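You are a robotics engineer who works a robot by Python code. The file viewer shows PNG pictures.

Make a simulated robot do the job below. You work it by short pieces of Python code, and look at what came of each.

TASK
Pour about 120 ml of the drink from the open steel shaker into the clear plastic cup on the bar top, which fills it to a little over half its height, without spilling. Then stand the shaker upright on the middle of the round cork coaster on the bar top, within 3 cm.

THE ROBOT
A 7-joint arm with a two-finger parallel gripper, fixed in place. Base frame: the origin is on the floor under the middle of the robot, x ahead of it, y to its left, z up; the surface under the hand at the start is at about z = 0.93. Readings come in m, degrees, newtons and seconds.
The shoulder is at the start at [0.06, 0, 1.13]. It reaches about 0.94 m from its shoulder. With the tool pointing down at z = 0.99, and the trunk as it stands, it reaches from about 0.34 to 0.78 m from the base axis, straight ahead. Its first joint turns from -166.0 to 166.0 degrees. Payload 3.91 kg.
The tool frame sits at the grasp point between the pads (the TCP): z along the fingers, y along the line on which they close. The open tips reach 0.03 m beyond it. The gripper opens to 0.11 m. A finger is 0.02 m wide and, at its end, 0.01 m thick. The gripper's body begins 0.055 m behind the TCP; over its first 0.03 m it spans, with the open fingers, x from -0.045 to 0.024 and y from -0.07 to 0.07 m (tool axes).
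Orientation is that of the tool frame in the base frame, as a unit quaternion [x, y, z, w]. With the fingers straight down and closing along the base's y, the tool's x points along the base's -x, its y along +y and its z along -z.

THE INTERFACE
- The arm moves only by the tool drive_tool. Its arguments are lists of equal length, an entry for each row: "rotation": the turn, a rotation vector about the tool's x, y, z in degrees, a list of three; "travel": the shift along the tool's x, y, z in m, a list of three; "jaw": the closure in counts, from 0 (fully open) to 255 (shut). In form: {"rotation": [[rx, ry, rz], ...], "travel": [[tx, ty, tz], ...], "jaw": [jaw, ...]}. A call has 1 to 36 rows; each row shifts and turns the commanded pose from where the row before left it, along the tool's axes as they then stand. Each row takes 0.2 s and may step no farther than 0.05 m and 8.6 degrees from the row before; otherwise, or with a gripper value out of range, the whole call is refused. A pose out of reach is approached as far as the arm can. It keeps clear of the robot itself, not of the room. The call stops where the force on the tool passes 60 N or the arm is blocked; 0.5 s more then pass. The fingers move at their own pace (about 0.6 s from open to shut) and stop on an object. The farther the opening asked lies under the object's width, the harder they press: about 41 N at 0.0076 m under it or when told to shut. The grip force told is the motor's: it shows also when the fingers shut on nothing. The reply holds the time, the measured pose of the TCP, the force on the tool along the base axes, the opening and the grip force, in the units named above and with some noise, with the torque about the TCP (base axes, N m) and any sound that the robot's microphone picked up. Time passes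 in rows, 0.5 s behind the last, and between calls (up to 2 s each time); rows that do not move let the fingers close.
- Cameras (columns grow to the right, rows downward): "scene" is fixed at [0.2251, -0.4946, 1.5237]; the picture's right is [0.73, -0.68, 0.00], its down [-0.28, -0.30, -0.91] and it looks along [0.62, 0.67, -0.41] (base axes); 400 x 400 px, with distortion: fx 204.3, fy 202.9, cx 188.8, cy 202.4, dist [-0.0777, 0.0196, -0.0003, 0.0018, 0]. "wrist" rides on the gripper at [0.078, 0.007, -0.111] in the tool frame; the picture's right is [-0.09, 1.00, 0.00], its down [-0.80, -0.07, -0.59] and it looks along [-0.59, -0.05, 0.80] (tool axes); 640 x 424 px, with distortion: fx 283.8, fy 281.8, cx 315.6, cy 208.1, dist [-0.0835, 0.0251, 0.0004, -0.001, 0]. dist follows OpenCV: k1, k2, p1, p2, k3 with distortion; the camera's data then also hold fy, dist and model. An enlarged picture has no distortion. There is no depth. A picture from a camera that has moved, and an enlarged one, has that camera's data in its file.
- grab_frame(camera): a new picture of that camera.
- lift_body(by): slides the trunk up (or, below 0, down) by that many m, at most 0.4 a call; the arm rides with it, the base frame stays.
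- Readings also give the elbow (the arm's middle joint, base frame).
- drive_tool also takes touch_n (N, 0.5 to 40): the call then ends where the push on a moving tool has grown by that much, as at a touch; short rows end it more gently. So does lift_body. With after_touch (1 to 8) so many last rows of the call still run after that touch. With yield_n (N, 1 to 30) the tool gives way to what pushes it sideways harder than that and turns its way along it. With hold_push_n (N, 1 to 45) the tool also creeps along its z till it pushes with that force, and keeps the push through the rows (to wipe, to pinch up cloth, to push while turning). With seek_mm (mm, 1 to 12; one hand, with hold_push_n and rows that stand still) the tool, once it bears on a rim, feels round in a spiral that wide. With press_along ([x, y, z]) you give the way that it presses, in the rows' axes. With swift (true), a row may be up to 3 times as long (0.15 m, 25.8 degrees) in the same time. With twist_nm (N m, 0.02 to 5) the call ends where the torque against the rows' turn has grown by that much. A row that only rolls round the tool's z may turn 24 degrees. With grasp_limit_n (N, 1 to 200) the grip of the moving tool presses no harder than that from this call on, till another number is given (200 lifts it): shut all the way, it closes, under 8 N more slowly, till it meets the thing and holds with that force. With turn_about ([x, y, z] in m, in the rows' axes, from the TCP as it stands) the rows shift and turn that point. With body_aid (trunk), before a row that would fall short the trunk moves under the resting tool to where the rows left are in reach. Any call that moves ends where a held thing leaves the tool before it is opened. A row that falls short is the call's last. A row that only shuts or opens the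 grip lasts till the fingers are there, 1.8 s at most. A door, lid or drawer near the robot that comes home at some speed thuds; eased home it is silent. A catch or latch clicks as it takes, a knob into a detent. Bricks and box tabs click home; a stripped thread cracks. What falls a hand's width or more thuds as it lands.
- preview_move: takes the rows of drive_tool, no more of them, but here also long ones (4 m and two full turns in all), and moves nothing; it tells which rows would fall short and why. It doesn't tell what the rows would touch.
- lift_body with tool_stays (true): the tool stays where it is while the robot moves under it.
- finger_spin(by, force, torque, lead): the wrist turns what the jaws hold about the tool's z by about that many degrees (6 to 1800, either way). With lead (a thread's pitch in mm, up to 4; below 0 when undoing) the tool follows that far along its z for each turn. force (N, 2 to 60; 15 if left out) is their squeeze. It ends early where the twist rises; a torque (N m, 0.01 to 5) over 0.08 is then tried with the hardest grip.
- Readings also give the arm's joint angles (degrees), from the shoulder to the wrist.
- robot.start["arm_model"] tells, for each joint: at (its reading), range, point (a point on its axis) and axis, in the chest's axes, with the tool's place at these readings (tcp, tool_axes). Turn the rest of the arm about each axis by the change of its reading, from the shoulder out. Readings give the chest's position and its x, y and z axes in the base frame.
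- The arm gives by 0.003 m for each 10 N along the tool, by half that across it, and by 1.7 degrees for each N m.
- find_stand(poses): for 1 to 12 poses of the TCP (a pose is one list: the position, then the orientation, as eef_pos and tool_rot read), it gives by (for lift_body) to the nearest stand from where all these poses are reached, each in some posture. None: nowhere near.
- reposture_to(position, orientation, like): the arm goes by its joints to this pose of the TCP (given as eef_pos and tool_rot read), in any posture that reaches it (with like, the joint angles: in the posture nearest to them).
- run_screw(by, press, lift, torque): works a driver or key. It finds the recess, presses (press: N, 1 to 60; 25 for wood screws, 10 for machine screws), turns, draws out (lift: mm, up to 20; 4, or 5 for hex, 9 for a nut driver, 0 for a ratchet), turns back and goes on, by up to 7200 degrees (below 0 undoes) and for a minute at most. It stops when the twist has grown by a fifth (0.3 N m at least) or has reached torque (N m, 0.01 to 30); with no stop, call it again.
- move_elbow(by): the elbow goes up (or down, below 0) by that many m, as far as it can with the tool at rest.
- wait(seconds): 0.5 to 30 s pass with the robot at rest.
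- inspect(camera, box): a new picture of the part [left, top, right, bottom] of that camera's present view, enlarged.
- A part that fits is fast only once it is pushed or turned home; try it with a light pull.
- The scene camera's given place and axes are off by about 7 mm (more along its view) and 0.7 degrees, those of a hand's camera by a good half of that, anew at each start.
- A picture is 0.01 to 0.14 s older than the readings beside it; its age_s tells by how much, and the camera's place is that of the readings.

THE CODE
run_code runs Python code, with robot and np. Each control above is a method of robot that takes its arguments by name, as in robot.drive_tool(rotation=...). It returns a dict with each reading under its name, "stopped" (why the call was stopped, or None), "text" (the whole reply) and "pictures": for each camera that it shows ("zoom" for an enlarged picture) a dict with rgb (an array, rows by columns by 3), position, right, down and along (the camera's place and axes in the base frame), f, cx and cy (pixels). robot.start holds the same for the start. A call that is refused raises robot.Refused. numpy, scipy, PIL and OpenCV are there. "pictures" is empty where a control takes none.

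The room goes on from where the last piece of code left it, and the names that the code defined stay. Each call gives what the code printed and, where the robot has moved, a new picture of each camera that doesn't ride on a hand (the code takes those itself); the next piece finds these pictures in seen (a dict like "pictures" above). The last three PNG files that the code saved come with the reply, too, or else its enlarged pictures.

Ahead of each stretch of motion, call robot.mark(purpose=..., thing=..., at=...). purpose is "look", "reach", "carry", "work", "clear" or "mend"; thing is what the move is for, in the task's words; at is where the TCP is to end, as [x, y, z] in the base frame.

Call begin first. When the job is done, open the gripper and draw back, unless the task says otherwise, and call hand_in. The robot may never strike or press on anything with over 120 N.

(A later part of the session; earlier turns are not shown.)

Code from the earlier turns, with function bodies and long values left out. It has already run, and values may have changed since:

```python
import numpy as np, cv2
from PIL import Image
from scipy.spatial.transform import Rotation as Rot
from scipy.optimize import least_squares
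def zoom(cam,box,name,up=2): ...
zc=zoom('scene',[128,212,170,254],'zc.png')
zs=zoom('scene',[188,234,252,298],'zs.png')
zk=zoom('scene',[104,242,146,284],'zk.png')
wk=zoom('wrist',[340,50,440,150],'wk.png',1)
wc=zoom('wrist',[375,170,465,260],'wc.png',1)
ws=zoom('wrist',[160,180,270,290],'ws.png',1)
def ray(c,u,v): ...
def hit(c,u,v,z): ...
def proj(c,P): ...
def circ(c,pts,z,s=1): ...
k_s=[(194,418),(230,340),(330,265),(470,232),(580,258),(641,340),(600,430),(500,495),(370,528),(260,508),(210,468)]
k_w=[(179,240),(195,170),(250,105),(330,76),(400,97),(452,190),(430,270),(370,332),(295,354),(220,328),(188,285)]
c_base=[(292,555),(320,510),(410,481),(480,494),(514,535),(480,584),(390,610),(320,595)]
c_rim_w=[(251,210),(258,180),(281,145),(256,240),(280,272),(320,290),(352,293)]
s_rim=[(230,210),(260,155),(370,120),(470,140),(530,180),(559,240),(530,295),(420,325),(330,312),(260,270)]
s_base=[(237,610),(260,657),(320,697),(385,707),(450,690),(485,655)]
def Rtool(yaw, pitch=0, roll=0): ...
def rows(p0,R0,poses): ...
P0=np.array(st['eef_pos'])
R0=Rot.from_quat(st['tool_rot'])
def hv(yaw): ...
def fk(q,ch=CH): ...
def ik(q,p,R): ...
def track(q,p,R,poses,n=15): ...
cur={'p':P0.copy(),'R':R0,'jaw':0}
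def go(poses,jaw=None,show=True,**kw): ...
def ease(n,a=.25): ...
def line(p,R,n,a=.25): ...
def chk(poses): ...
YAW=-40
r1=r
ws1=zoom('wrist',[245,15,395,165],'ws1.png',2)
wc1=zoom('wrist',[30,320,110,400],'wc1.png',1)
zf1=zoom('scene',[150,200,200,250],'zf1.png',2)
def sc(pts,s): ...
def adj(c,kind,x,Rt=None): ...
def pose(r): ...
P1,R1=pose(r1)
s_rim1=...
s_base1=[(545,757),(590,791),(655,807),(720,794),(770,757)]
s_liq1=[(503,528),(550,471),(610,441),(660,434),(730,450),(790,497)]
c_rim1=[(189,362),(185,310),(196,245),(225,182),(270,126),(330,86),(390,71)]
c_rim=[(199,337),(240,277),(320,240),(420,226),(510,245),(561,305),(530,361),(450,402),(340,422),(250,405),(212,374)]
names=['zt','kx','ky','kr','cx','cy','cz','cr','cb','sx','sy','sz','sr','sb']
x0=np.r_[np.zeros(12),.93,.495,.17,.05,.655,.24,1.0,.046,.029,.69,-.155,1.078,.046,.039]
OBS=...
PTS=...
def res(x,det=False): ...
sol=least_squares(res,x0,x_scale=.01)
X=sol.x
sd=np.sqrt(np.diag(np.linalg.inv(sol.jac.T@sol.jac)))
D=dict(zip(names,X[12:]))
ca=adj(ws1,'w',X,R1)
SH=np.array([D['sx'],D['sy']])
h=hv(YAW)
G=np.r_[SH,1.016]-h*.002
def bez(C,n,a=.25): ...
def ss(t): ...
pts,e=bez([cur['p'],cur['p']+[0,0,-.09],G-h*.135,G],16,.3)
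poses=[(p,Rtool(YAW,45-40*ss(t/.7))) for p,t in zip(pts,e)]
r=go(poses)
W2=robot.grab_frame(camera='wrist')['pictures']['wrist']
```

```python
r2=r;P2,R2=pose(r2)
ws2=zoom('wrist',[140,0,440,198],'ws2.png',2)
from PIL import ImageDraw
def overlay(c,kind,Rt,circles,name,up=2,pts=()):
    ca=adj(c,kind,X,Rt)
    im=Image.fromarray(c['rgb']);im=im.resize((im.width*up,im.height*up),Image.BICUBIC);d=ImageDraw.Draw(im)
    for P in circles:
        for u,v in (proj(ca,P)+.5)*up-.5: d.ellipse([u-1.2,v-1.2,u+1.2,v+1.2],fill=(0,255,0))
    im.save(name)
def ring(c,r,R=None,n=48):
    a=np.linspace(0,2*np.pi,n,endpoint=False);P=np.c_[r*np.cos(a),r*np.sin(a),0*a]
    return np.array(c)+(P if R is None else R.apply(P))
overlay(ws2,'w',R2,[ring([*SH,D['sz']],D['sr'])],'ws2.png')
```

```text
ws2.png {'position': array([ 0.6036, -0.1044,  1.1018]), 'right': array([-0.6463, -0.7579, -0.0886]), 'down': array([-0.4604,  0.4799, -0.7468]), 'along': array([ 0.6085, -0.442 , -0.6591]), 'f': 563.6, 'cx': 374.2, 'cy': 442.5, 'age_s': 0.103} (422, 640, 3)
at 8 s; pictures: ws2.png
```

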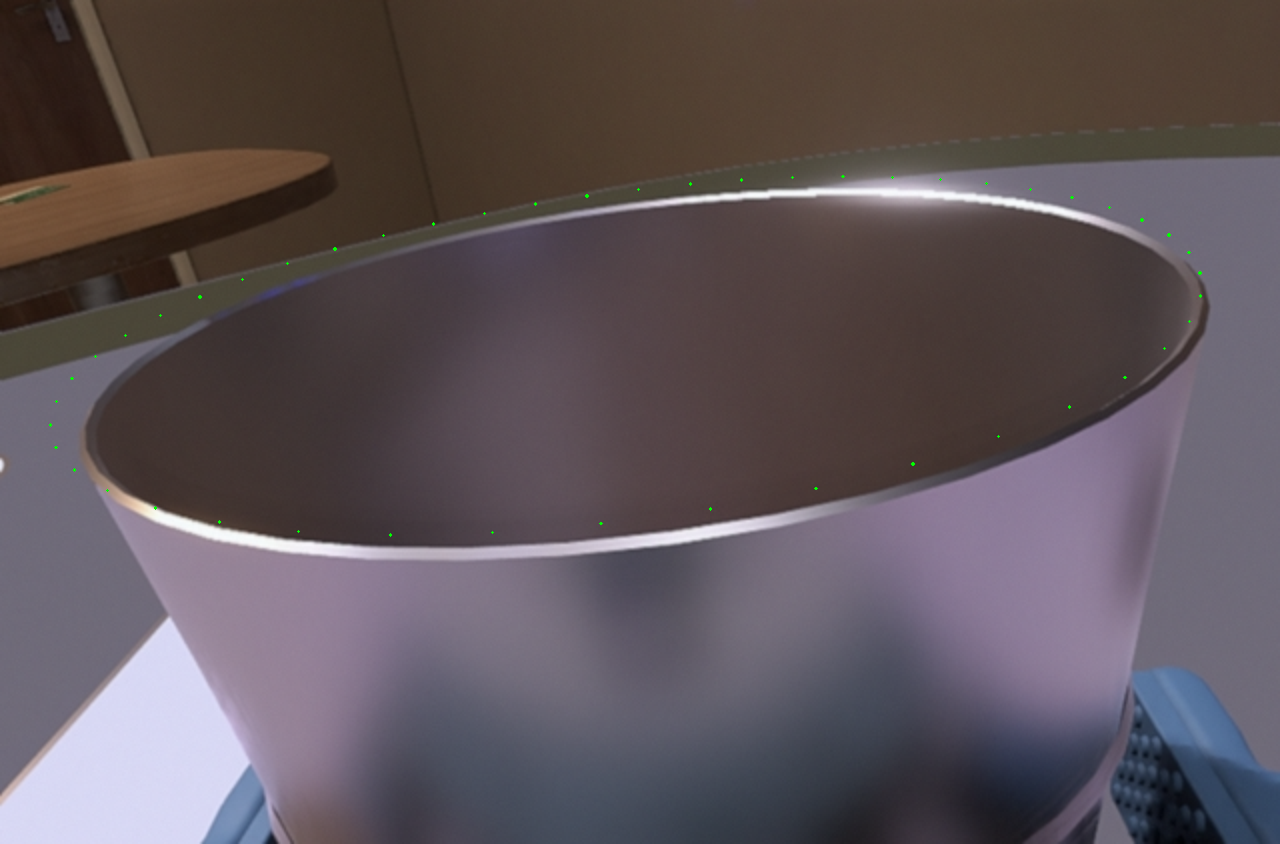

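```python
s_rim2=[(80,445),(120,372),(250,299),(450,234),(700,196),(900,187),(1070,208),(1170,248),(1211,305),(1150,390),(1000,464),(800,522),(600,553),(400,559),(250,547),(130,508)]
OBS.append((ws2,'w',R2,sc(s_rim2,2),'s'))
sol=least_squares(res,X,x_scale=.01);X=sol.x;D=dict(zip(names,X[12:]));print({k:round(float(v),4) for k,v in D.items()})
print('axis in tool',R2.inv().apply(np.array([D['sx'],D['sy'],P2[2]])-P2).round(4))
r=go([(cur['p'],cur['R'])],jaw=255,grasp_limit_n=35)
r3=r
ws3=zoom('wrist',[140,0,440,198],'ws3.png',2)
P3,R3=pose(r3)
overlay(ws3,'w',R3,[ring([D['sx'],D['sy'],D['sz']],D['sr'])],'ws3.png')
```

```text
{'zt': 0.9293, 'kx': 0.4945, 'ky': 0.1724, 'kr': 0.0495, 'cx': 0.6572, 'cy': 0.2408, 'cz': 0.9997, 'cr': 0.046, 'cb': 0.0289, 'sx': 0.689, 'sy': -0.1662, 'sz': 1.0793, 'sr': 0.0456, 'sb': 0.0385}
axis in tool [0.     0.0003 0.0001]
clock: 9.5
eef_pos: [0.6895, -0.1658, 1.0149]
tool_rot: [0.692, -0.252, 0.636, 0.23]
force: [-0.2, 0.1, 0.8]
mean force: [-0.12, -0.23, 0.1]
ft_torque: [-0.02, -0.03, -0.01]
width: 0.085
grip_force: 32.3
joint angles: [-1.3, 50.0, -6.7, 109.6, -139.8, 65.9, -9.0]
elbow: [0.3733, 0.0049, 1.3449]
joints allow a turn about the tool's z of: [220.0, -250.0]
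trunk travel left (down, up): [-0.575, 0.035]
chest position: [-0.0002, 0.0001, 1.1296]
chest axes: [[1.0, 0.0, 0.0], [0.0, 1.0, -0.0001], [0.0, 0.0001, 1.0]]
err mm [ 2.1 -1.8 -1.1] deg [ 0.02 -0.18  0.1 ]
ws3.png {'position': array([ 0.604 , -0.1042,  1.1018]), 'right': array([-0.6465, -0.7576, -0.0891]), 'down': array([-0.4599,  0.4803, -0.7469]), 'along': array([ 0.6087, -0.4419, -0.659 ]), 'f': 563.6, 'cx': 374.2, 'cy': 442.5, 'age_s': 0.099} (422, 640, 3)
at 10 s; pictures: scene, ws3.png
```

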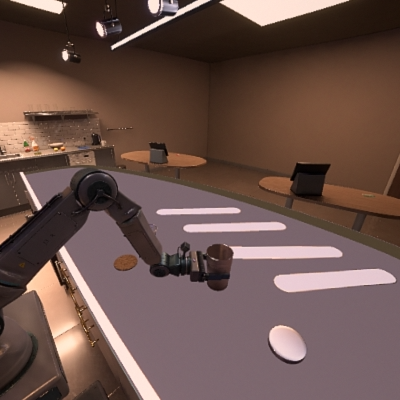

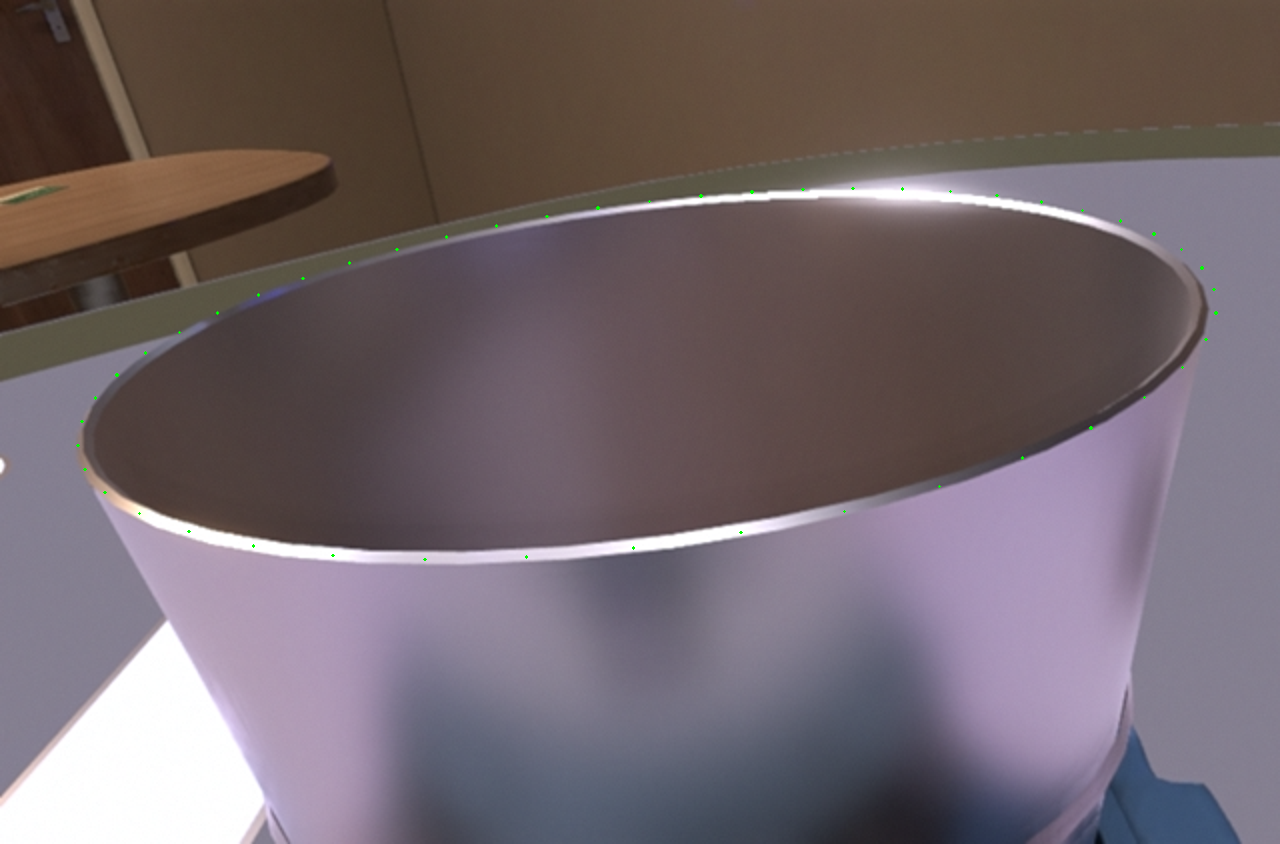

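```python
CUP=np.array([D['cx'],D['cy']]);CO=np.array([D['kx'],D['ky']]);ZT=D['zt'];CZ=D['cz']
HR=D['sz']-P3[2];HB=P3[2]-ZT;RS=.0453
print(HR,HB)
ca=adj(ws1,'w',X,R1)
for z in np.arange(.968,.98,.002):
    P=np.array([hit(ca,u,v,z)[:2] for u,v in sc(s_liq1,2)]);print(round(z,3),np.linalg.norm(P-[D['sx'],D['sy']],axis=1).round(4))
def vret(th,Ri=.0443,rb=.0375,H=.147):
    t=np.radians(th);z=np.linspace(0,H,600);r=rb+(Ri-rb)*z/H
    # liquid where x*sin - z*cos > Ri*sin - H*cos
    x0=np.clip((Ri*np.sin(t)-(H-z)*np.cos(t))/np.sin(t)/r,-1,1)
    A=r*r*(np.arccos(x0)-x0*np.sqrt(1-x0*x0));return A.mean()*H*1e6
print([(t,round(vret(t))) for t in range(58,88,2)])
print('V0',[round(np.pi*d*(.0375+.0068*d/.147/2)**2*1e6) for d in (.040,.042,.044)])
PY=-30;hp=hv(PY);dp=np.array([np.sin(np.radians(PY)),-np.cos(np.radians(PY)),0])
Rg=Rtool(YAW,5)
lip_t=Rg.inv().apply(np.array([0,0,HR]))+np.array([0,RS,0])
def pourpose(th,back,up):
    R=Rtool(PY,5,th);L=np.r_[CUP,CZ+up]-dp*back
    return L-R.apply(lip_t),R
# sample points of hand and shaker in tool frame
def box(x,y,z,n=7): return np.array(np.meshgrid(np.linspace(*x,n),np.linspace(*y,n),np.linspace(*z,n))).reshape(3,-1).T
HP={'finger':np.r_[box((-.01,.01),(.0425,.0535),(0,.03)),box((-.011,.011),(.0425,.062),(-.055,0))],'body':box((-.045,.024),(-.072,.072),(-.10,-.055)),'cam':box((.06,.10),(-.02,.03),(-.135,-.09)),'wrist':box((-.055,.055),(-.055,.055),(-.26,-.10)),
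 'shaker':Rg.inv().apply(np.concatenate([ring([0,0,z],.039+(.0456-.039)*(z+HB)/(HR+HB)) for z in np.linspace(-HB,HR,40)]))}
def clear(p,R):
    o={}
    for k,P in HP.items():
        P=p+R.apply(P);rr=np.linalg.norm(P[:,:2]-CUP,axis=1);zz=np.clip(P[:,2],ZT,CZ)
        rc=.029+(.046-.029)*(zz-ZT)/(CZ-ZT)
        d=np.minimum(np.hypot(np.maximum(rr-rc,0),P[:,2]-zz),np.hypot(np.maximum(rr-.046,0),P[:,2]-CZ))
        o[k]=(int(d.min()*1000),int((P[:,2].min()-ZT)*1000))
    return o
for th,b,u in [(50,.016,.05),(58,.015,.04),(62,.015,.035),(68,.015,.028),(74,.015,.024),(80,.015,.02)]:
    p,R=pourpose(th,b,u);print(th,p.round(3),clear(p,R))
```

```text
0.0644493304155469 0.08558039993828448
0.968 [0.042  0.0432 0.0437 0.0438 0.043  0.0418]
0.97 [0.0413 0.0422 0.0425 0.0426 0.042  0.041 ]
0.972 [0.0405 0.0411 0.0413 0.0414 0.0409 0.0403]
0.974 [0.0398 0.0401 0.0401 0.0402 0.0398 0.0395]
0.976 [0.039  0.039  0.0389 0.0389 0.0388 0.0388]
0.978 [0.0383 0.038  0.0377 0.0377 0.0377 0.0381]
0.98 [0.0377 0.037  0.0365 0.0365 0.0366 0.0374]
[(58, 382), (60, 353), (62, 321), (64, 288), (66, 255), (68, 223), (70, 191), (72, 160), (74, 131), (76, 104), (78, 78), (80, 55), (82, 35), (84, 17), (86, 4)]
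V0 [186, 195, 205]
50 [0.704 0.323 1.043] {'finger': (2, 59), 'body': (14, 32), 'cam': (76, 134), 'wrist': (61, 41), 'shaker': (21, 28)}
58 [0.704 0.322 1.044] {'finger': (5, 56), 'body': (15, 32), 'cam': (68, 125), 'wrist': (58, 43), 'shaker': (19, 36)}
62 [0.704 0.322 1.044] {'finger': (9, 55), 'body': (17, 32), 'cam': (64, 120), 'wrist': (55, 44), 'shaker': (18, 40)}
68 [0.703 0.32  1.046] {'finger': (13, 54), 'body': (21, 34), 'cam': (59, 113), 'wrist': (53, 47), 'shaker': (15, 48)}
74 [0.702 0.318 1.049] {'finger': (16, 57), 'body': (24, 39), 'cam': (56, 109), 'wrist': (51, 54), 'shaker': (15, 59)}
80 [0.7   0.316 1.053] {'finger': (19, 60), 'body': (26, 45), 'cam': (53, 106), 'wrist': (50, 61), 'shaker': (15, 70)}
at 10 s; pictures: none, as the robot has not moved
```

```python
pe,Re=pourpose(60,.016,.045)
g=cur['p'].copy()
N=34
pts,e=bez([g,g+[0,0,.15],g+[0.0,.05,.16],[.70,.20,1.13],pe+[.02,.04,.13],pe+[.005,.01,.09],pe],N,.3)
tt=(np.arange(N)+1)/N
poses=[(p,Rtool(YAW+(PY-YAW)*ss((t-.12)/.5),5,60*ss((t-.5)/.5))) for p,t in zip(pts,tt)]
for (p,R),t in zip(poses,tt): print(p.round(3),round(60*ss((t-.5)/.5)),clear(p,R))
chk(poses)
PP=np.array([g]+[p for p,_ in poses]+[pe]);print('max acc',np.linalg.norm(np.diff(PP,2,axis=0),axis=1).max()/.04)
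```

```text
[ 0.687 -0.164  1.017] 0 {'finger': (357, 75), 'body': (237, 47), 'cam': (280, 155), 'wrist': (190, 41), 'shaker': (317, 2)}
[ 0.687 -0.164  1.021] 0 {'finger': (357, 79), 'body': (237, 51), 'cam': (281, 159), 'wrist': (190, 45), 'shaker': (317, 6)}
[ 0.687 -0.164  1.028] 0 {'finger': (358, 86), 'body': (237, 58), 'cam': (283, 166), 'wrist': (190, 52), 'shaker': (318, 13)}
[ 0.687 -0.163  1.037] 0 {'finger': (358, 95), 'body': (236, 68), 'cam': (286, 175), 'wrist': (190, 61), 'shaker': (318, 22)}
[ 0.687 -0.162  1.049] 0 {'finger': (358, 107), 'body': (236, 79), 'cam': (290, 187), 'wrist': (190, 73), 'shaker': (317, 34)}
[ 0.687 -0.16   1.064] 0 {'finger': (358, 121), 'body': (235, 94), 'cam': (295, 202), 'wrist': (191, 88), 'shaker': (316, 48)}
[ 0.688 -0.156  1.081] 0 {'finger': (358, 138), 'body': (233, 111), 'cam': (300, 218), 'wrist': (193, 105), 'shaker': (312, 65)}
[ 0.688 -0.147  1.098] 0 {'finger': (354, 156), 'body': (229, 129), 'cam': (303, 236), 'wrist': (194, 123), 'shaker': (303, 83)}
[ 0.688 -0.131  1.115] 0 {'finger': (344, 173), 'body': (220, 145), 'cam': (301, 253), 'wrist': (191, 139), 'shaker': (289, 100)}
[ 0.689 -0.109  1.128] 0 {'finger': (329, 186), 'body': (206, 158), 'cam': (294, 266), 'wrist': (184, 152), 'shaker': (270, 113)}
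[ 0.69  -0.084  1.137] 0 {'finger': (311, 195), 'body': (188, 167), 'cam': (284, 275), 'wrist': (173, 161), 'shaker': (246, 122)}
[ 0.691 -0.057  1.143] 0 {'finger': (290, 201), 'body': (171, 173), 'cam': (273, 281), 'wrist': (161, 167), 'shaker': (222, 128)}
[ 0.693 -0.03   1.147] 0 {'finger': (270, 205), 'body': (154, 177), 'cam': (262, 285), 'wrist': (148, 171), 'shaker': (198, 132)}
[ 0.694 -0.003  1.15 ] 0 {'finger': (250, 208), 'body': (140, 180), 'cam': (252, 288), 'wrist': (136, 174), 'shaker': (174, 135)}
[0.696 0.024 1.152] 0 {'finger': (230, 210), 'body': (128, 182), 'cam': (243, 290), 'wrist': (124, 176), 'shaker': (150, 137)}
[0.697 0.051 1.153] 0 {'finger': (211, 211), 'body': (120, 183), 'cam': (235, 291), 'wrist': (115, 177), 'shaker': (128, 138)}
[0.699 0.078 1.154] 0 {'finger': (194, 212), 'body': (116, 184), 'cam': (229, 292), 'wrist': (109, 178), 'shaker': (107, 139)}
[0.7   0.105 1.154] 1 {'finger': (178, 211), 'body': (115, 184), 'cam': (224, 292), 'wrist': (109, 178), 'shaker': (89, 139)}
[0.702 0.133 1.154] 2 {'finger': (163, 210), 'body': (116, 182), 'cam': (223, 291), 'wrist': (109, 176), 'shaker': (76, 138)}
[0.704 0.16  1.154] 5 {'finger': (151, 207), 'body': (114, 178), 'cam': (221, 289), 'wrist': (108, 174), 'shaker': (70, 136)}
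[0.705 0.187 1.153] 8 {'finger': (142, 203), 'body': (108, 174), 'cam': (217, 286), 'wrist': (104, 170), 'shaker': (65, 133)}
[0.707 0.214 1.152] 13 {'finger': (131, 198), 'body': (98, 168), 'cam': (212, 282), 'wrist': (97, 166), 'shaker': (61, 131)}
[0.708 0.241 1.15 ] 17 {'finger': (122, 192), 'body': (91, 161), 'cam': (206, 276), 'wrist': (91, 160), 'shaker': (57, 127)}
[0.71  0.268 1.147] 22 {'finger': (113, 184), 'body': (83, 153), 'cam': (198, 269), 'wrist': (88, 154), 'shaker': (54, 123)}
[0.711 0.293 1.142] 27 {'finger': (103, 174), 'body': (73, 143), 'cam': (189, 258), 'wrist': (90, 146), 'shaker': (58, 118)}
[0.711 0.314 1.132] 33 {'finger': (89, 160), 'body': (64, 130), 'cam': (176, 243), 'wrist': (95, 134), 'shaker': (69, 109)}
[0.71  0.325 1.116] 38 {'finger': (70, 140), 'body': (58, 111), 'cam': (157, 222), 'wrist': (97, 116), 'shaker': (73, 95)}
[0.708 0.328 1.099] 43 {'finger': (52, 119), 'body': (51, 91), 'cam': (136, 199), 'wrist': (92, 98), 'shaker': (66, 80)}
[0.707 0.327 1.085] 47 {'finger': (37, 102), 'body': (42, 75), 'cam': (116, 179), 'wrist': (84, 83), 'shaker': (56, 68)}
[0.706 0.325 1.073] 52 {'finger': (27, 88), 'body': (33, 62), 'cam': (100, 162), 'wrist': (76, 71), 'shaker': (46, 59)}
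[0.705 0.324 1.064] 55 {'finger': (19, 77), 'body': (26, 52), 'cam': (88, 148), 'wrist': (69, 62), 'shaker': (38, 53)}
[0.705 0.323 1.057] 58 {'finger': (12, 69), 'body': (19, 45), 'cam': (79, 138), 'wrist': (64, 56), 'shaker': (31, 49)}
[0.704 0.323 1.053] 59 {'finger': (9, 64), 'body': (17, 41), 'cam': (74, 132), 'wrist': (61, 52), 'shaker': (27, 46)}
[0.704 0.323 1.052] 60 {'finger': (8, 63), 'body': (16, 40), 'cam': (72, 130), 'wrist': (60, 51), 'shaker': (25, 45)}
max step 5.29 0.0273 34
every row is in reach
max acc 0.2695076785595231
at 10 s; pictures: scene
```

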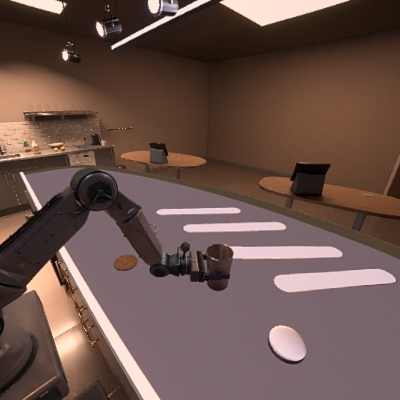

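```python
pe,Re=pourpose(60,.016,.06)
N=30
pts,e=bez([g,g+[0,0,.14],g+[0.0,.05,.15],[.70,.20,1.12],pe+[.02,.04,.11],pe+[.005,.01,.07],pe],N,.3)
tt=(np.arange(N)+1)/N
poses=[(p,Rtool(YAW+(PY-YAW)*ss((t-.12)/.5),5,60*ss((t-.5)/.5))) for p,t in zip(pts,tt)]
cl=[clear(p,R) for p,R in poses];print({k:min(c[k][0] for c in cl) for k in HP})
robot.mark(purpose='carry',thing='steel shaker',at=pe.round(3).tolist())
r=go(poses+[poses[-1]]*4)
r4=r
W4=robot.grab_frame(camera='wrist')['pictures']['wrist'];Image.fromarray(W4['rgb']).save('w4.png')
z4=zoom('scene',[120,195,180,255],'z4.png',2)
```

```text
{'finger': 20, 'body': 25, 'cam': 85, 'wrist': 68, 'shaker': 39}
clock: 16.4
eef_pos: [0.7067, 0.321, 1.0663]
tool_rot: [0.529, -0.493, 0.66, -0.204]
force: [0.3, -0.1, -4.1]
mean force: [-0.07, -0.21, -3.96]
ft_torque: [-0.07, 0.07, 0.02]
width: 0.085
grip_force: 32.2
joint angles: [-34.4, 59.0, 12.3, 76.8, -112.1, 78.8, 14.8]
elbow: [0.3397, 0.1982, 1.2935]
joints allow a turn about the tool's z of: [180.0, -190.0]
trunk travel left (down, up): [-0.575, 0.035]
chest position: [0.0002, 0.0004, 1.1299]
chest axes: [[1.0, 0.0, -0.0004], [0.0, 1.0, -0.0004], [0.0004, 0.0004, 1.0]]
err mm [ 2.3 -1.6 -0.4] deg [ 0.11  0.08 -0.14]
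z4.png {'position': array([ 0.2251, -0.4946,  1.5237]), 'right': array([ 0.7314, -0.6819,  0.    ]), 'down': array([-0.2776, -0.2978, -0.9134]), 'along': array([ 0.6229,  0.6681, -0.4071]), 'f': 1333.4, 'cx': 456.8, 'cy': 49.1, 'age_s': 0.106} (400, 400, 3)
at 17 s; pictures: scene, w4.png, z4.png
```

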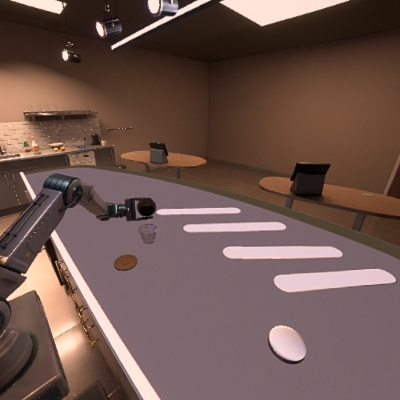

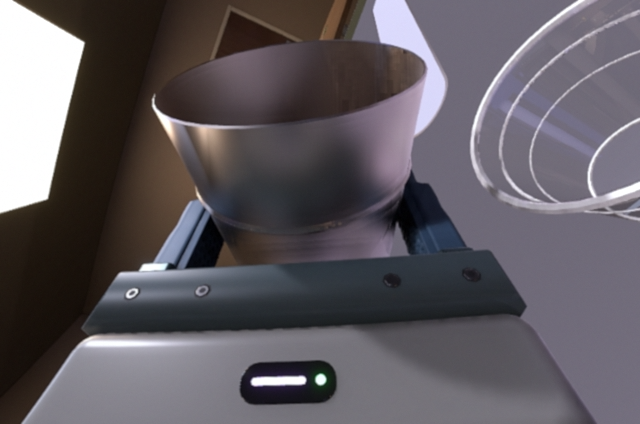

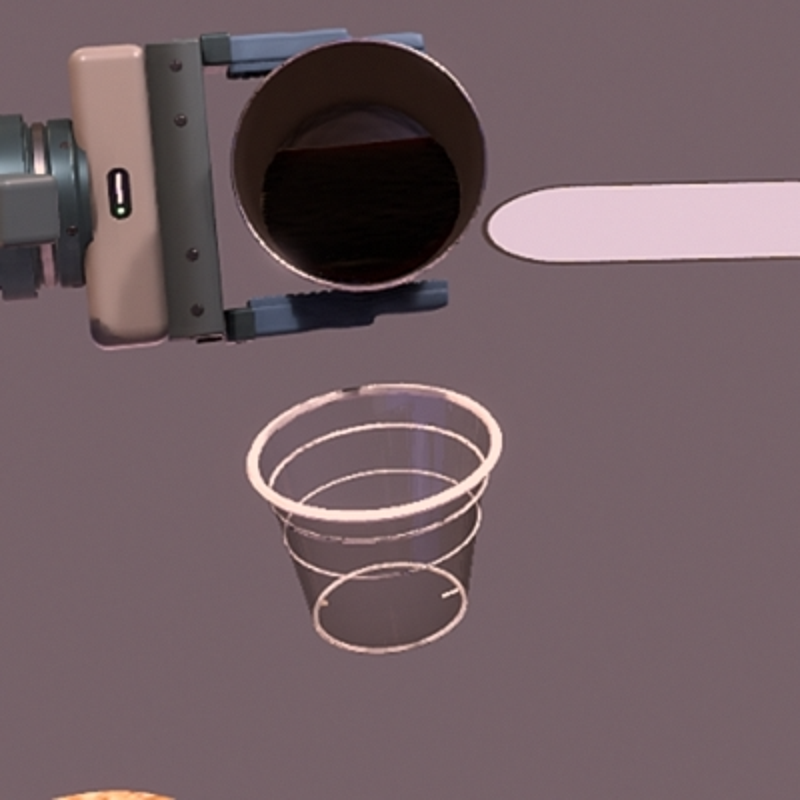

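```python
P4,R4=pose(r4)
rim_t=R3.inv().apply(ring([D['sx'],D['sy'],D['sz']],.0453)-P3)
wc4=zoom('wrist',[400,0,640,240],'wc4.png',2)
overlay(wc4,'w',R4,[ring([*CUP,CZ],D['cr']),ring([*CUP,ZT+.001],D['cb']),P4+R4.apply(rim_t)],'wc4.png')
overlay(z4,'s',None,[ring([*CUP,CZ],D['cr']),ring([*CUP,ZT+.001],D['cb']),P4+R4.apply(rim_t)],'z4.png')
```

```text
wc4.png {'position': array([0.5753, 0.3052, 1.1039]), 'right': array([-0.2207, -0.36  , -0.9064]), 'down': array([-0.2322,  0.9221, -0.3097]), 'along': array([ 0.9473,  0.1421, -0.2871]), 'f': 462.4, 'cx': 57.5, 'cy': 366.2, 'age_s': 0.076} (422, 640, 3)
at 17 s; pictures: wc4.png, z4.png
```

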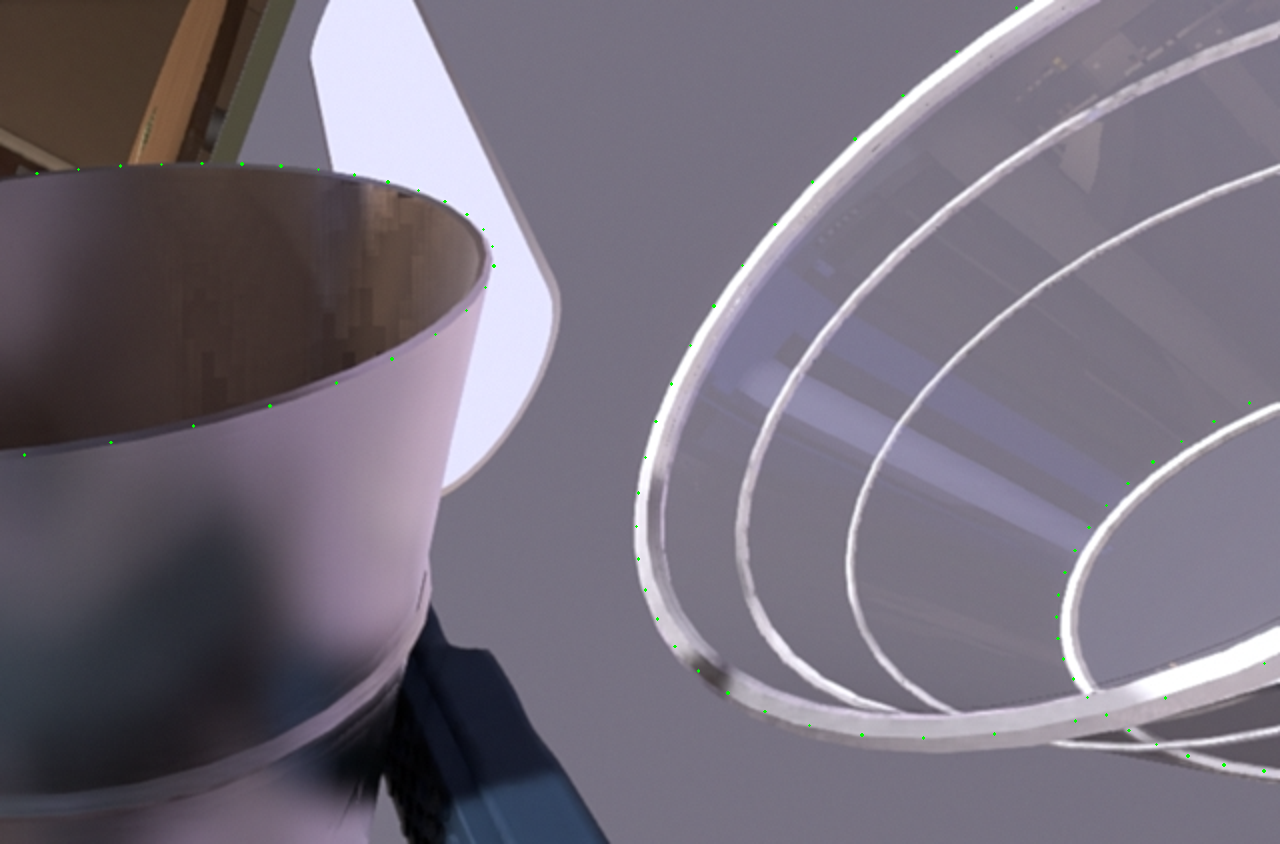

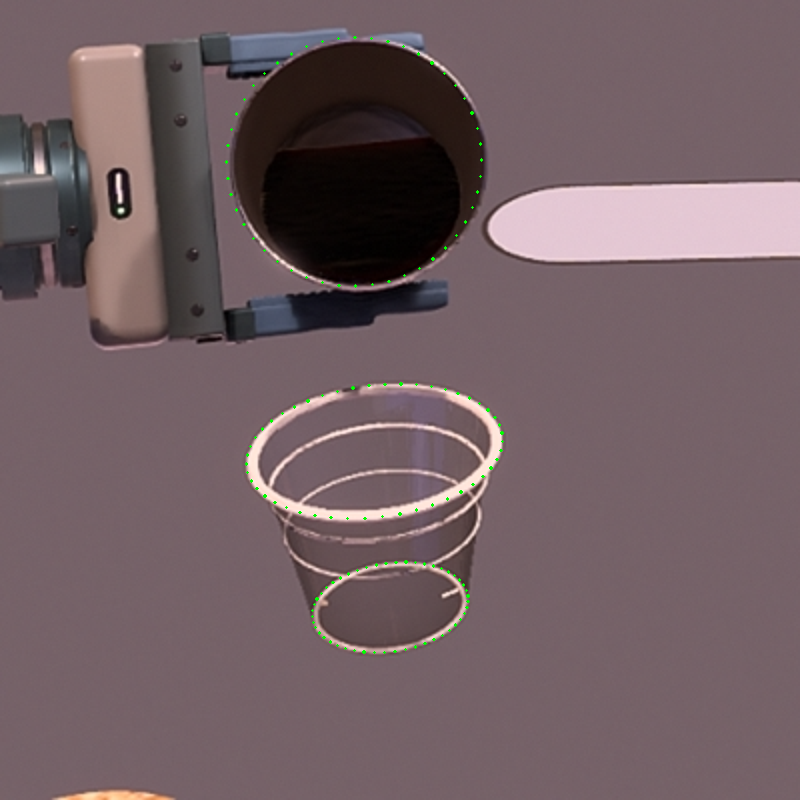

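```python
ax_t=R3.inv().apply([0,0,1.]);ax4=R4.apply(ax_t);print('tilt',np.degrees(np.arccos(ax4[2])))
ca=adj(z4,'s',X)
for bt in (.001,.003):
  B=P4-ax4*(HB-bt)
  for u,v in sc([(279,150),(355,143),(431,137)],2):
    d=ray(ca,u,v);t=((B-ca['position'])@ax4)/(d@ax4);P=ca['position']+d*t
    lev=P[2]
    zz=np.linspace(0,HB+HR-bt,600);rr=.0375+(.0443-.0375)*zz/zz[-1]
    s=np.sqrt(1-ax4[2]**2);xx=np.clip((B[2]+zz*ax4[2]-lev)/s/rr,-1,1)
    print(bt,round(lev,4),np.linalg.norm(P-B).round(4),'vol',(rr*rr*(np.arccos(xx)-xx*np.sqrt(1-xx*xx))).mean()*zz[-1]*1e6)
ca=adj(wc4,'w',X,R4)
for nm,pp in [('up',[(742,520),(790,385),(900,255),(1080,120),(1270,35),(780,650),(880,705)]),('low',[(850,560),(880,455),(970,345),(1110,245),(1270,172),(880,655),(940,708)]),('base',[(1069,625),(1090,550),(1160,475),(1270,410),(1085,685)])]:
    f=lambda a:[np.linalg.norm(hit(ca,u,v,a[0])[:2]-CUP)-a[1] for u,v in sc(pp,2)]
    s_=least_squares(f,[.97,.04]);print(nm,s_.x[0]-ZT,s_.x[1],np.abs(s_.fun).max())
```

```text
tilt 59.92769376749781
0.001 1.0409 0.0354 vol 178.13662905145145
0.001 1.0407 0.0195 vol 177.1275371386272
0.001 1.0403 0.0379 vol 173.16948801905008
0.003 1.0417 0.0353 vol 177.12986661359824
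0.003 1.0416 0.0193 vol 176.12426014777267
0.003 1.0411 0.0378 vol 172.18001603231247
up 0.05505680893394227 0.04020630717271069 0.0008216023407236275
low 0.03610594173957116 0.03693651225732929 0.0006014846595982296
base 0.1741576428279208 0.10256588372286064 2.914335439641036e-16
at 17 s; pictures: none, as the robot has not moved
```

```python
OFF=np.array([-.0023,.0016,0])
def pp_(th):
    up=np.interp(th,[60,64,68,74,80],[.06,.042,.031,.026,.022]);b=np.interp(th,[60,68],[.016,.014])
    p,R=pourpose(th,b,up);return p+OFF*min(1,(th-60)/6),R
ths=[60.5,61.6,63,64.5,66,67.3,68.4,69.3,70,70.6,71.2,71.8,72.4,73,73.6,74.2,74.8,75.4,76]+[76]*4
poses=[pp_(t) for t in ths]
cl=[clear(p-OFF,R) for p,R in poses];print({k:min(c[k][0] for c in cl) for k in HP})
robot.mark(purpose='work',thing='pour the drink from the steel shaker into the clear plastic cup',at=poses[-1][0].round(3).tolist())
r=go(poses);r5=r
W5=robot.grab_frame(camera='wrist')['pictures']['wrist'];Image.fromarray(W5['rgb']).save('w5.png')
z5=zoom('scene',[125,205,175,255],'z5.png',2)
```

```text
{'finger': 10, 'body': 17, 'cam': 56, 'wrist': 51, 'shaker': 17}
clock: 21.2
eef_pos: [0.6992, 0.3173, 1.0521]
tool_rot: [0.454, -0.553, 0.63, -0.301]
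force: [-0.9, 0.5, -4.1]
mean force: [-0.13, -0.23, -3.7]
ft_torque: [-0.07, 0.05, -0.02]
width: 0.085
grip_force: 31.8
joint angles: [-33.9, 60.0, 12.6, 78.9, -114.5, 80.5, 33.8]
elbow: [0.3425, 0.2016, 1.2878]
joints allow a turn about the tool's z of: [160.0, -210.0]
trunk travel left (down, up): [-0.575, 0.035]
chest position: [0.0002, 0.0004, 1.1299]
chest axes: [[1.0, 0.0, -0.0004], [0.0, 1.0, -0.0004], [0.0004, 0.0004, 1.0]]
err mm [ 0.6 -0.9 -0.6] deg [0.17 0.13 0.07]
z5.png {'position': array([ 0.2251, -0.4946,  1.5237]), 'right': array([ 0.7314, -0.6819,  0.    ]), 'down': array([-0.2776, -0.2978, -0.9134]), 'along': array([ 0.6229,  0.6681, -0.4071]), 'f': 1599.5, 'cx': 507.5, 'cy': -21.0, 'age_s': 0.087} (400, 400, 3)
at 22 s; pictures: scene, w5.png, z5.png
```

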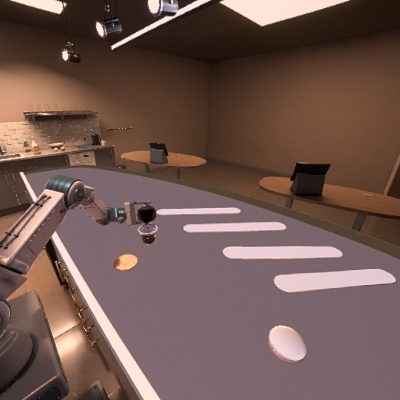

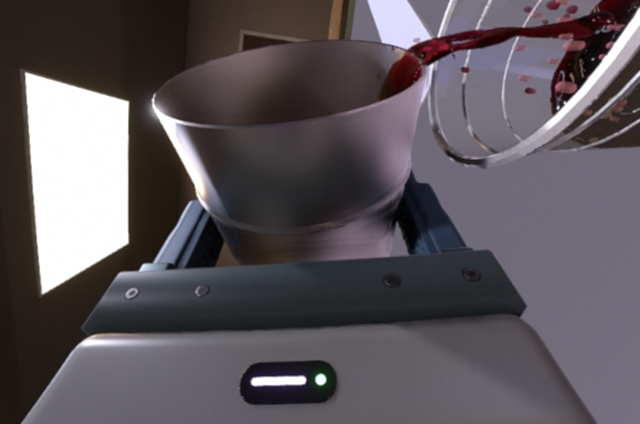

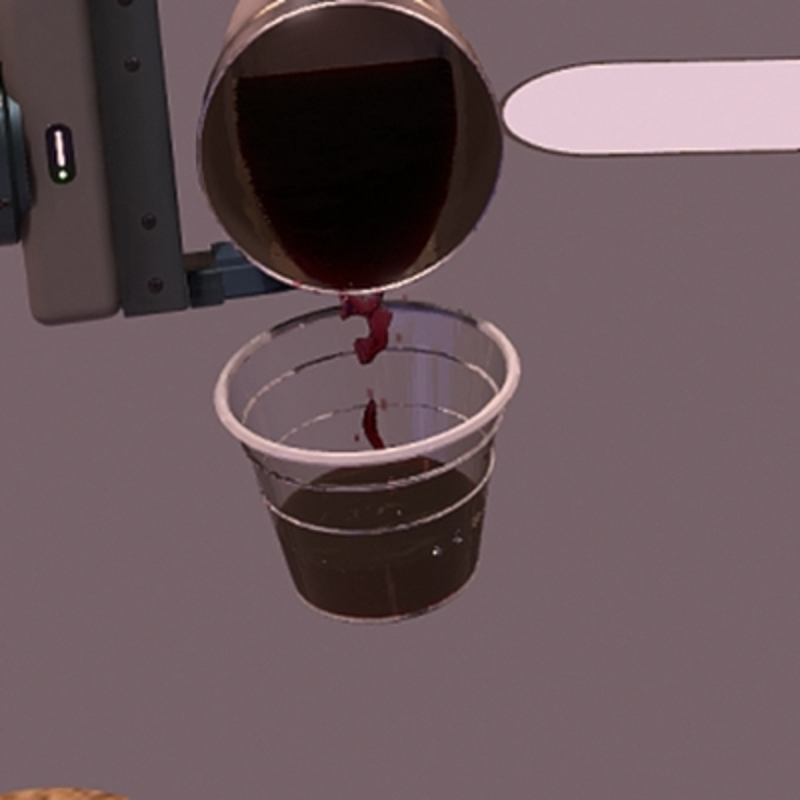

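```python
def rcup(hh): return .0278+(hh-.001)*(.0362-.0278)/.035
def vcup(hh):
    r0=rcup(.001);r1_=rcup(hh);return np.pi*(hh-.001)/3*(r0*r0+r0*r1_+r1_*r1_)*1e6
def level(c,pts,kind='s',Rt=None,s=2):
    ca=adj(c,kind,X,Rt);o=[]
    for u,v in sc(pts,s):
        hh=np.linspace(0,.06,601);e=np.array([np.linalg.norm(hit(ca,u,v,ZT+a)[:2]-CUP)-rcup(a) for a in hh])
        i=np.where(np.diff(np.sign(e)))[0];o.append([(round(hh[k],4),round(vcup(hh[k]))) for k in i])
    return o
print(level(z5,[(400,458),(340,467),(300,485),(460,468)]))
print([(a,round(vcup(a))) for a in (.03,.034,.036,.038,.04,.042)])
z6=zoom('scene',[130,215,168,253],'z6.png',2)
g6=robot.grab_frame(camera='wrist');W6=g6['pictures']['wrist'];Image.fromarray(W6['rgb']).save('w6.png');print(g6.get('clock'))
```

```text
[[(np.float64(0.0202), 55)], [(np.float64(0.0204), 55)], [(np.float64(0.0211), 58), (np.float64(0.0577), 216)], [(np.float64(0.0209), 57), (np.float64(0.0558), 206)]]
[(0.03, 90), (0.034, 105), (0.036, 113), (0.038, 122), (0.04, 130), (0.042, 139)]
z6.png {'position': array([ 0.2251, -0.4946,  1.5237]), 'right': array([ 0.7314, -0.6819,  0.    ]), 'down': array([-0.2776, -0.2978, -0.9134]), 'along': array([ 0.6229,  0.6681, -0.4071]), 'f': 2102.5, 'cx': 613.6, 'cy': -130.6, 'age_s': 0.105} (400, 400, 3)
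None
at 26 s; pictures: z6.png, w6.png
```

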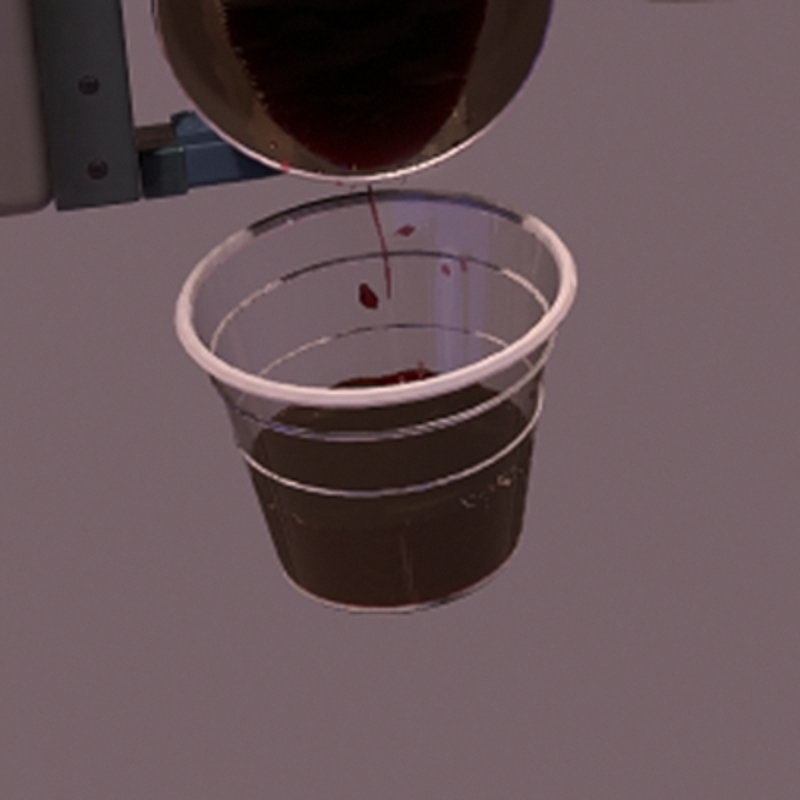

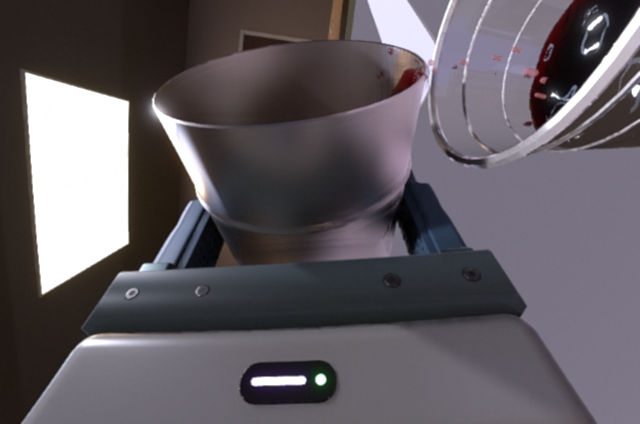

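```python
P5,R5=pose(r5)
print(level(z6,[(400,371),(345,381),(290,407),(480,385)]))
print(level(W6,[(530,98),(537,62),(552,30),(573,2)],'w',R5,1))
ca=adj(W6,'w',X,R5)
print('rib',level(W6,[(502,95),(515,45),(535,10)],'w',R5,1))
w7=zoom('wrist',[420,0,640,180],'w7.png',2)
z7=zoom('scene',[130,215,168,253],'z7.png',2)
overlay(w7,'w',R5,[ring([*CUP,ZT+a],rcup(a),n=90) for a in (.025,.036)],'w7.png')
```

```text
[[(np.float64(0.0265), 77)], [(np.float64(0.0264), 76)], [(np.float64(0.026), 75)], [(np.float64(0.0251), 72)]]
[[(np.float64(0.0261), 75)], [(np.float64(0.026), 75)], [(np.float64(0.0264), 76)], [(np.float64(0.0265), 77)]]
rib [[(np.float64(0.0386), 124)], [(np.float64(0.0379), 121)], [(np.float64(0.0375), 119)]]
w7.png {'position': array([0.5668, 0.2934, 1.0651]), 'right': array([-0.0856, -0.1271, -0.9882]), 'down': array([-0.2002,  0.9738, -0.1079]), 'along': array([ 0.976 ,  0.1886, -0.1088]), 'f': 610.5, 'cx': -129.1, 'cy': 484.0, 'age_s': 0.095} (422, 640, 3)
z7.png {'position': array([ 0.2251, -0.4946,  1.5237]), 'right': array([ 0.7314, -0.6819,  0.    ]), 'down': array([-0.2776, -0.2978, -0.9134]), 'along': array([ 0.6229,  0.6681, -0.4071]), 'f': 2102.5, 'cx': 613.6, 'cy': -130.6, 'age_s': 0.106} (400, 400, 3)
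at 29 s; pictures: z7.png, w7.png
```

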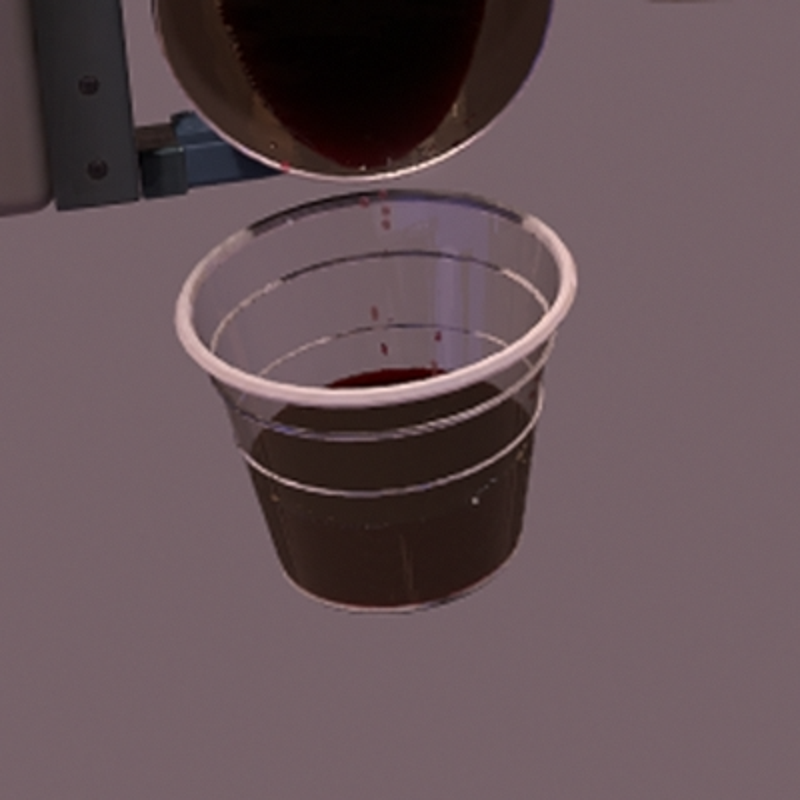

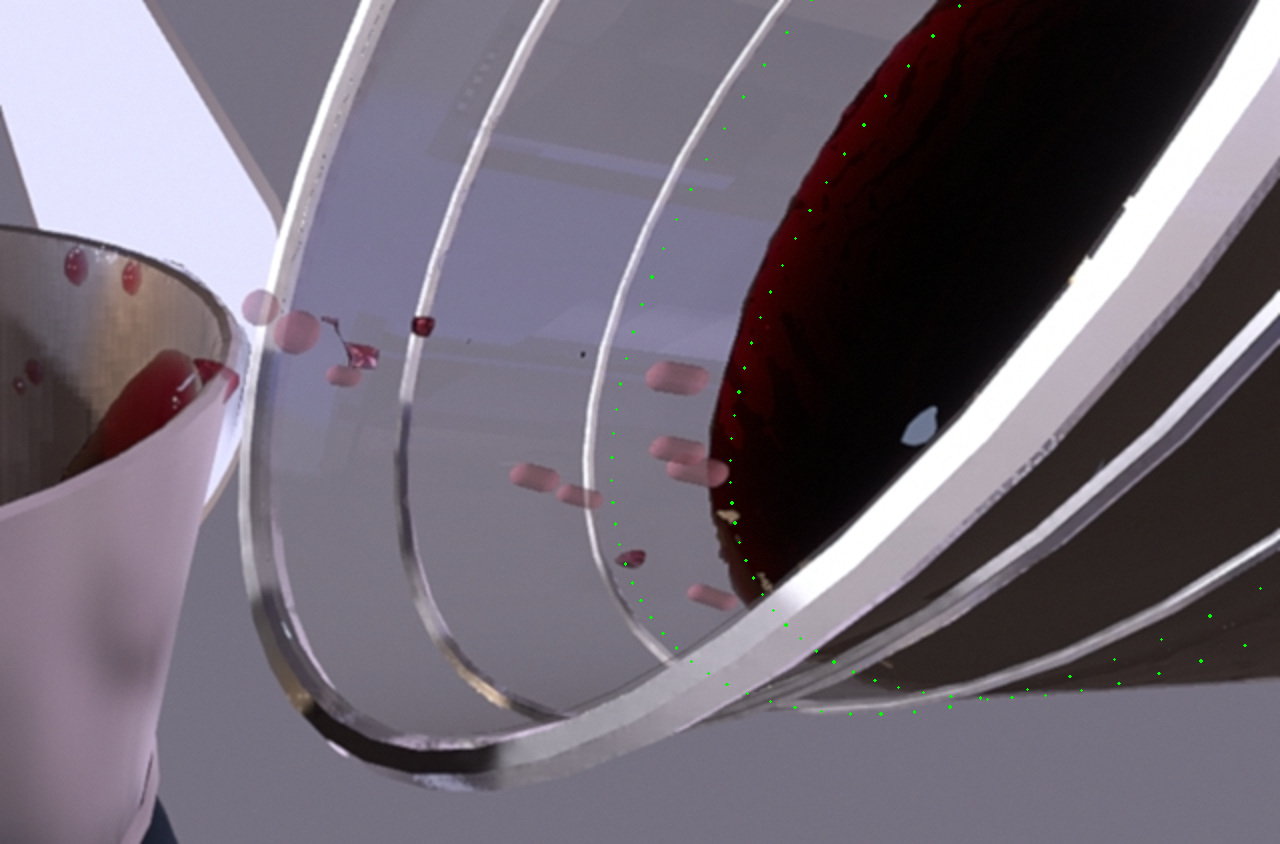

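```python
ths=[76.5,77.2,77.9,78.6,79.2,79.7]+[79.7]*12
poses=[pp_(t) for t in ths]
r=go(poses);r8=r;P8,R8=pose(r8)
w8=zoom('wrist',[420,0,640,180],'w8.png',2)
z8=zoom('scene',[130,215,168,253],'z8.png',2)
overlay(w8,'w',R8,[ring([*CUP,ZT+a],rcup(a),n=90) for a in (.038,)],'w8.png')
```

```text
clock: 34.7
eef_pos: [0.6983, 0.315, 1.0544]
tool_rot: [0.436, -0.563, 0.624, -0.32]
force: [0.0, -0.3, -3.3]
mean force: [-0.06, 0.1, -3.08]
ft_torque: [-0.05, 0.04, 0.01]
width: 0.0849
grip_force: 32.3
joint angles: [-33.8, 59.6, 12.7, 79.6, -115.0, 80.9, 37.5]
elbow: [0.3415, 0.1984, 1.2903]
joints allow a turn about the tool's z of: [160.0, -210.0]
trunk travel left (down, up): [-0.575, 0.035]
chest position: [0.0001, 0.0004, 1.1299]
chest axes: [[1.0, 0.0, -0.0003], [0.0, 1.0, -0.0003], [0.0003, 0.0003, 1.0]]
err mm [ 0.7 -1.5 -0.6] deg [-0.32  0.13 -0.01]
w8.png {'position': array([0.566 , 0.2917, 1.062 ]), 'right': array([-0.0548, -0.0795, -0.9953]), 'down': array([-0.2026,  0.977 , -0.0669]), 'along': array([ 0.9778,  0.198 , -0.0696]), 'f': 610.5, 'cx': -129.1, 'cy': 484.0, 'age_s': 0.095} (422, 640, 3)
z8.png {'position': array([ 0.2251, -0.4946,  1.5237]), 'right': array([ 0.7314, -0.6819,  0.    ]), 'down': array([-0.2776, -0.2978, -0.9134]), 'along': array([ 0.6229,  0.6681, -0.4071]), 'f': 2102.5, 'cx': 613.6, 'cy': -130.6, 'age_s': 0.082} (400, 400, 3)
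at 36 s; pictures: scene, z8.png, w8.png
```

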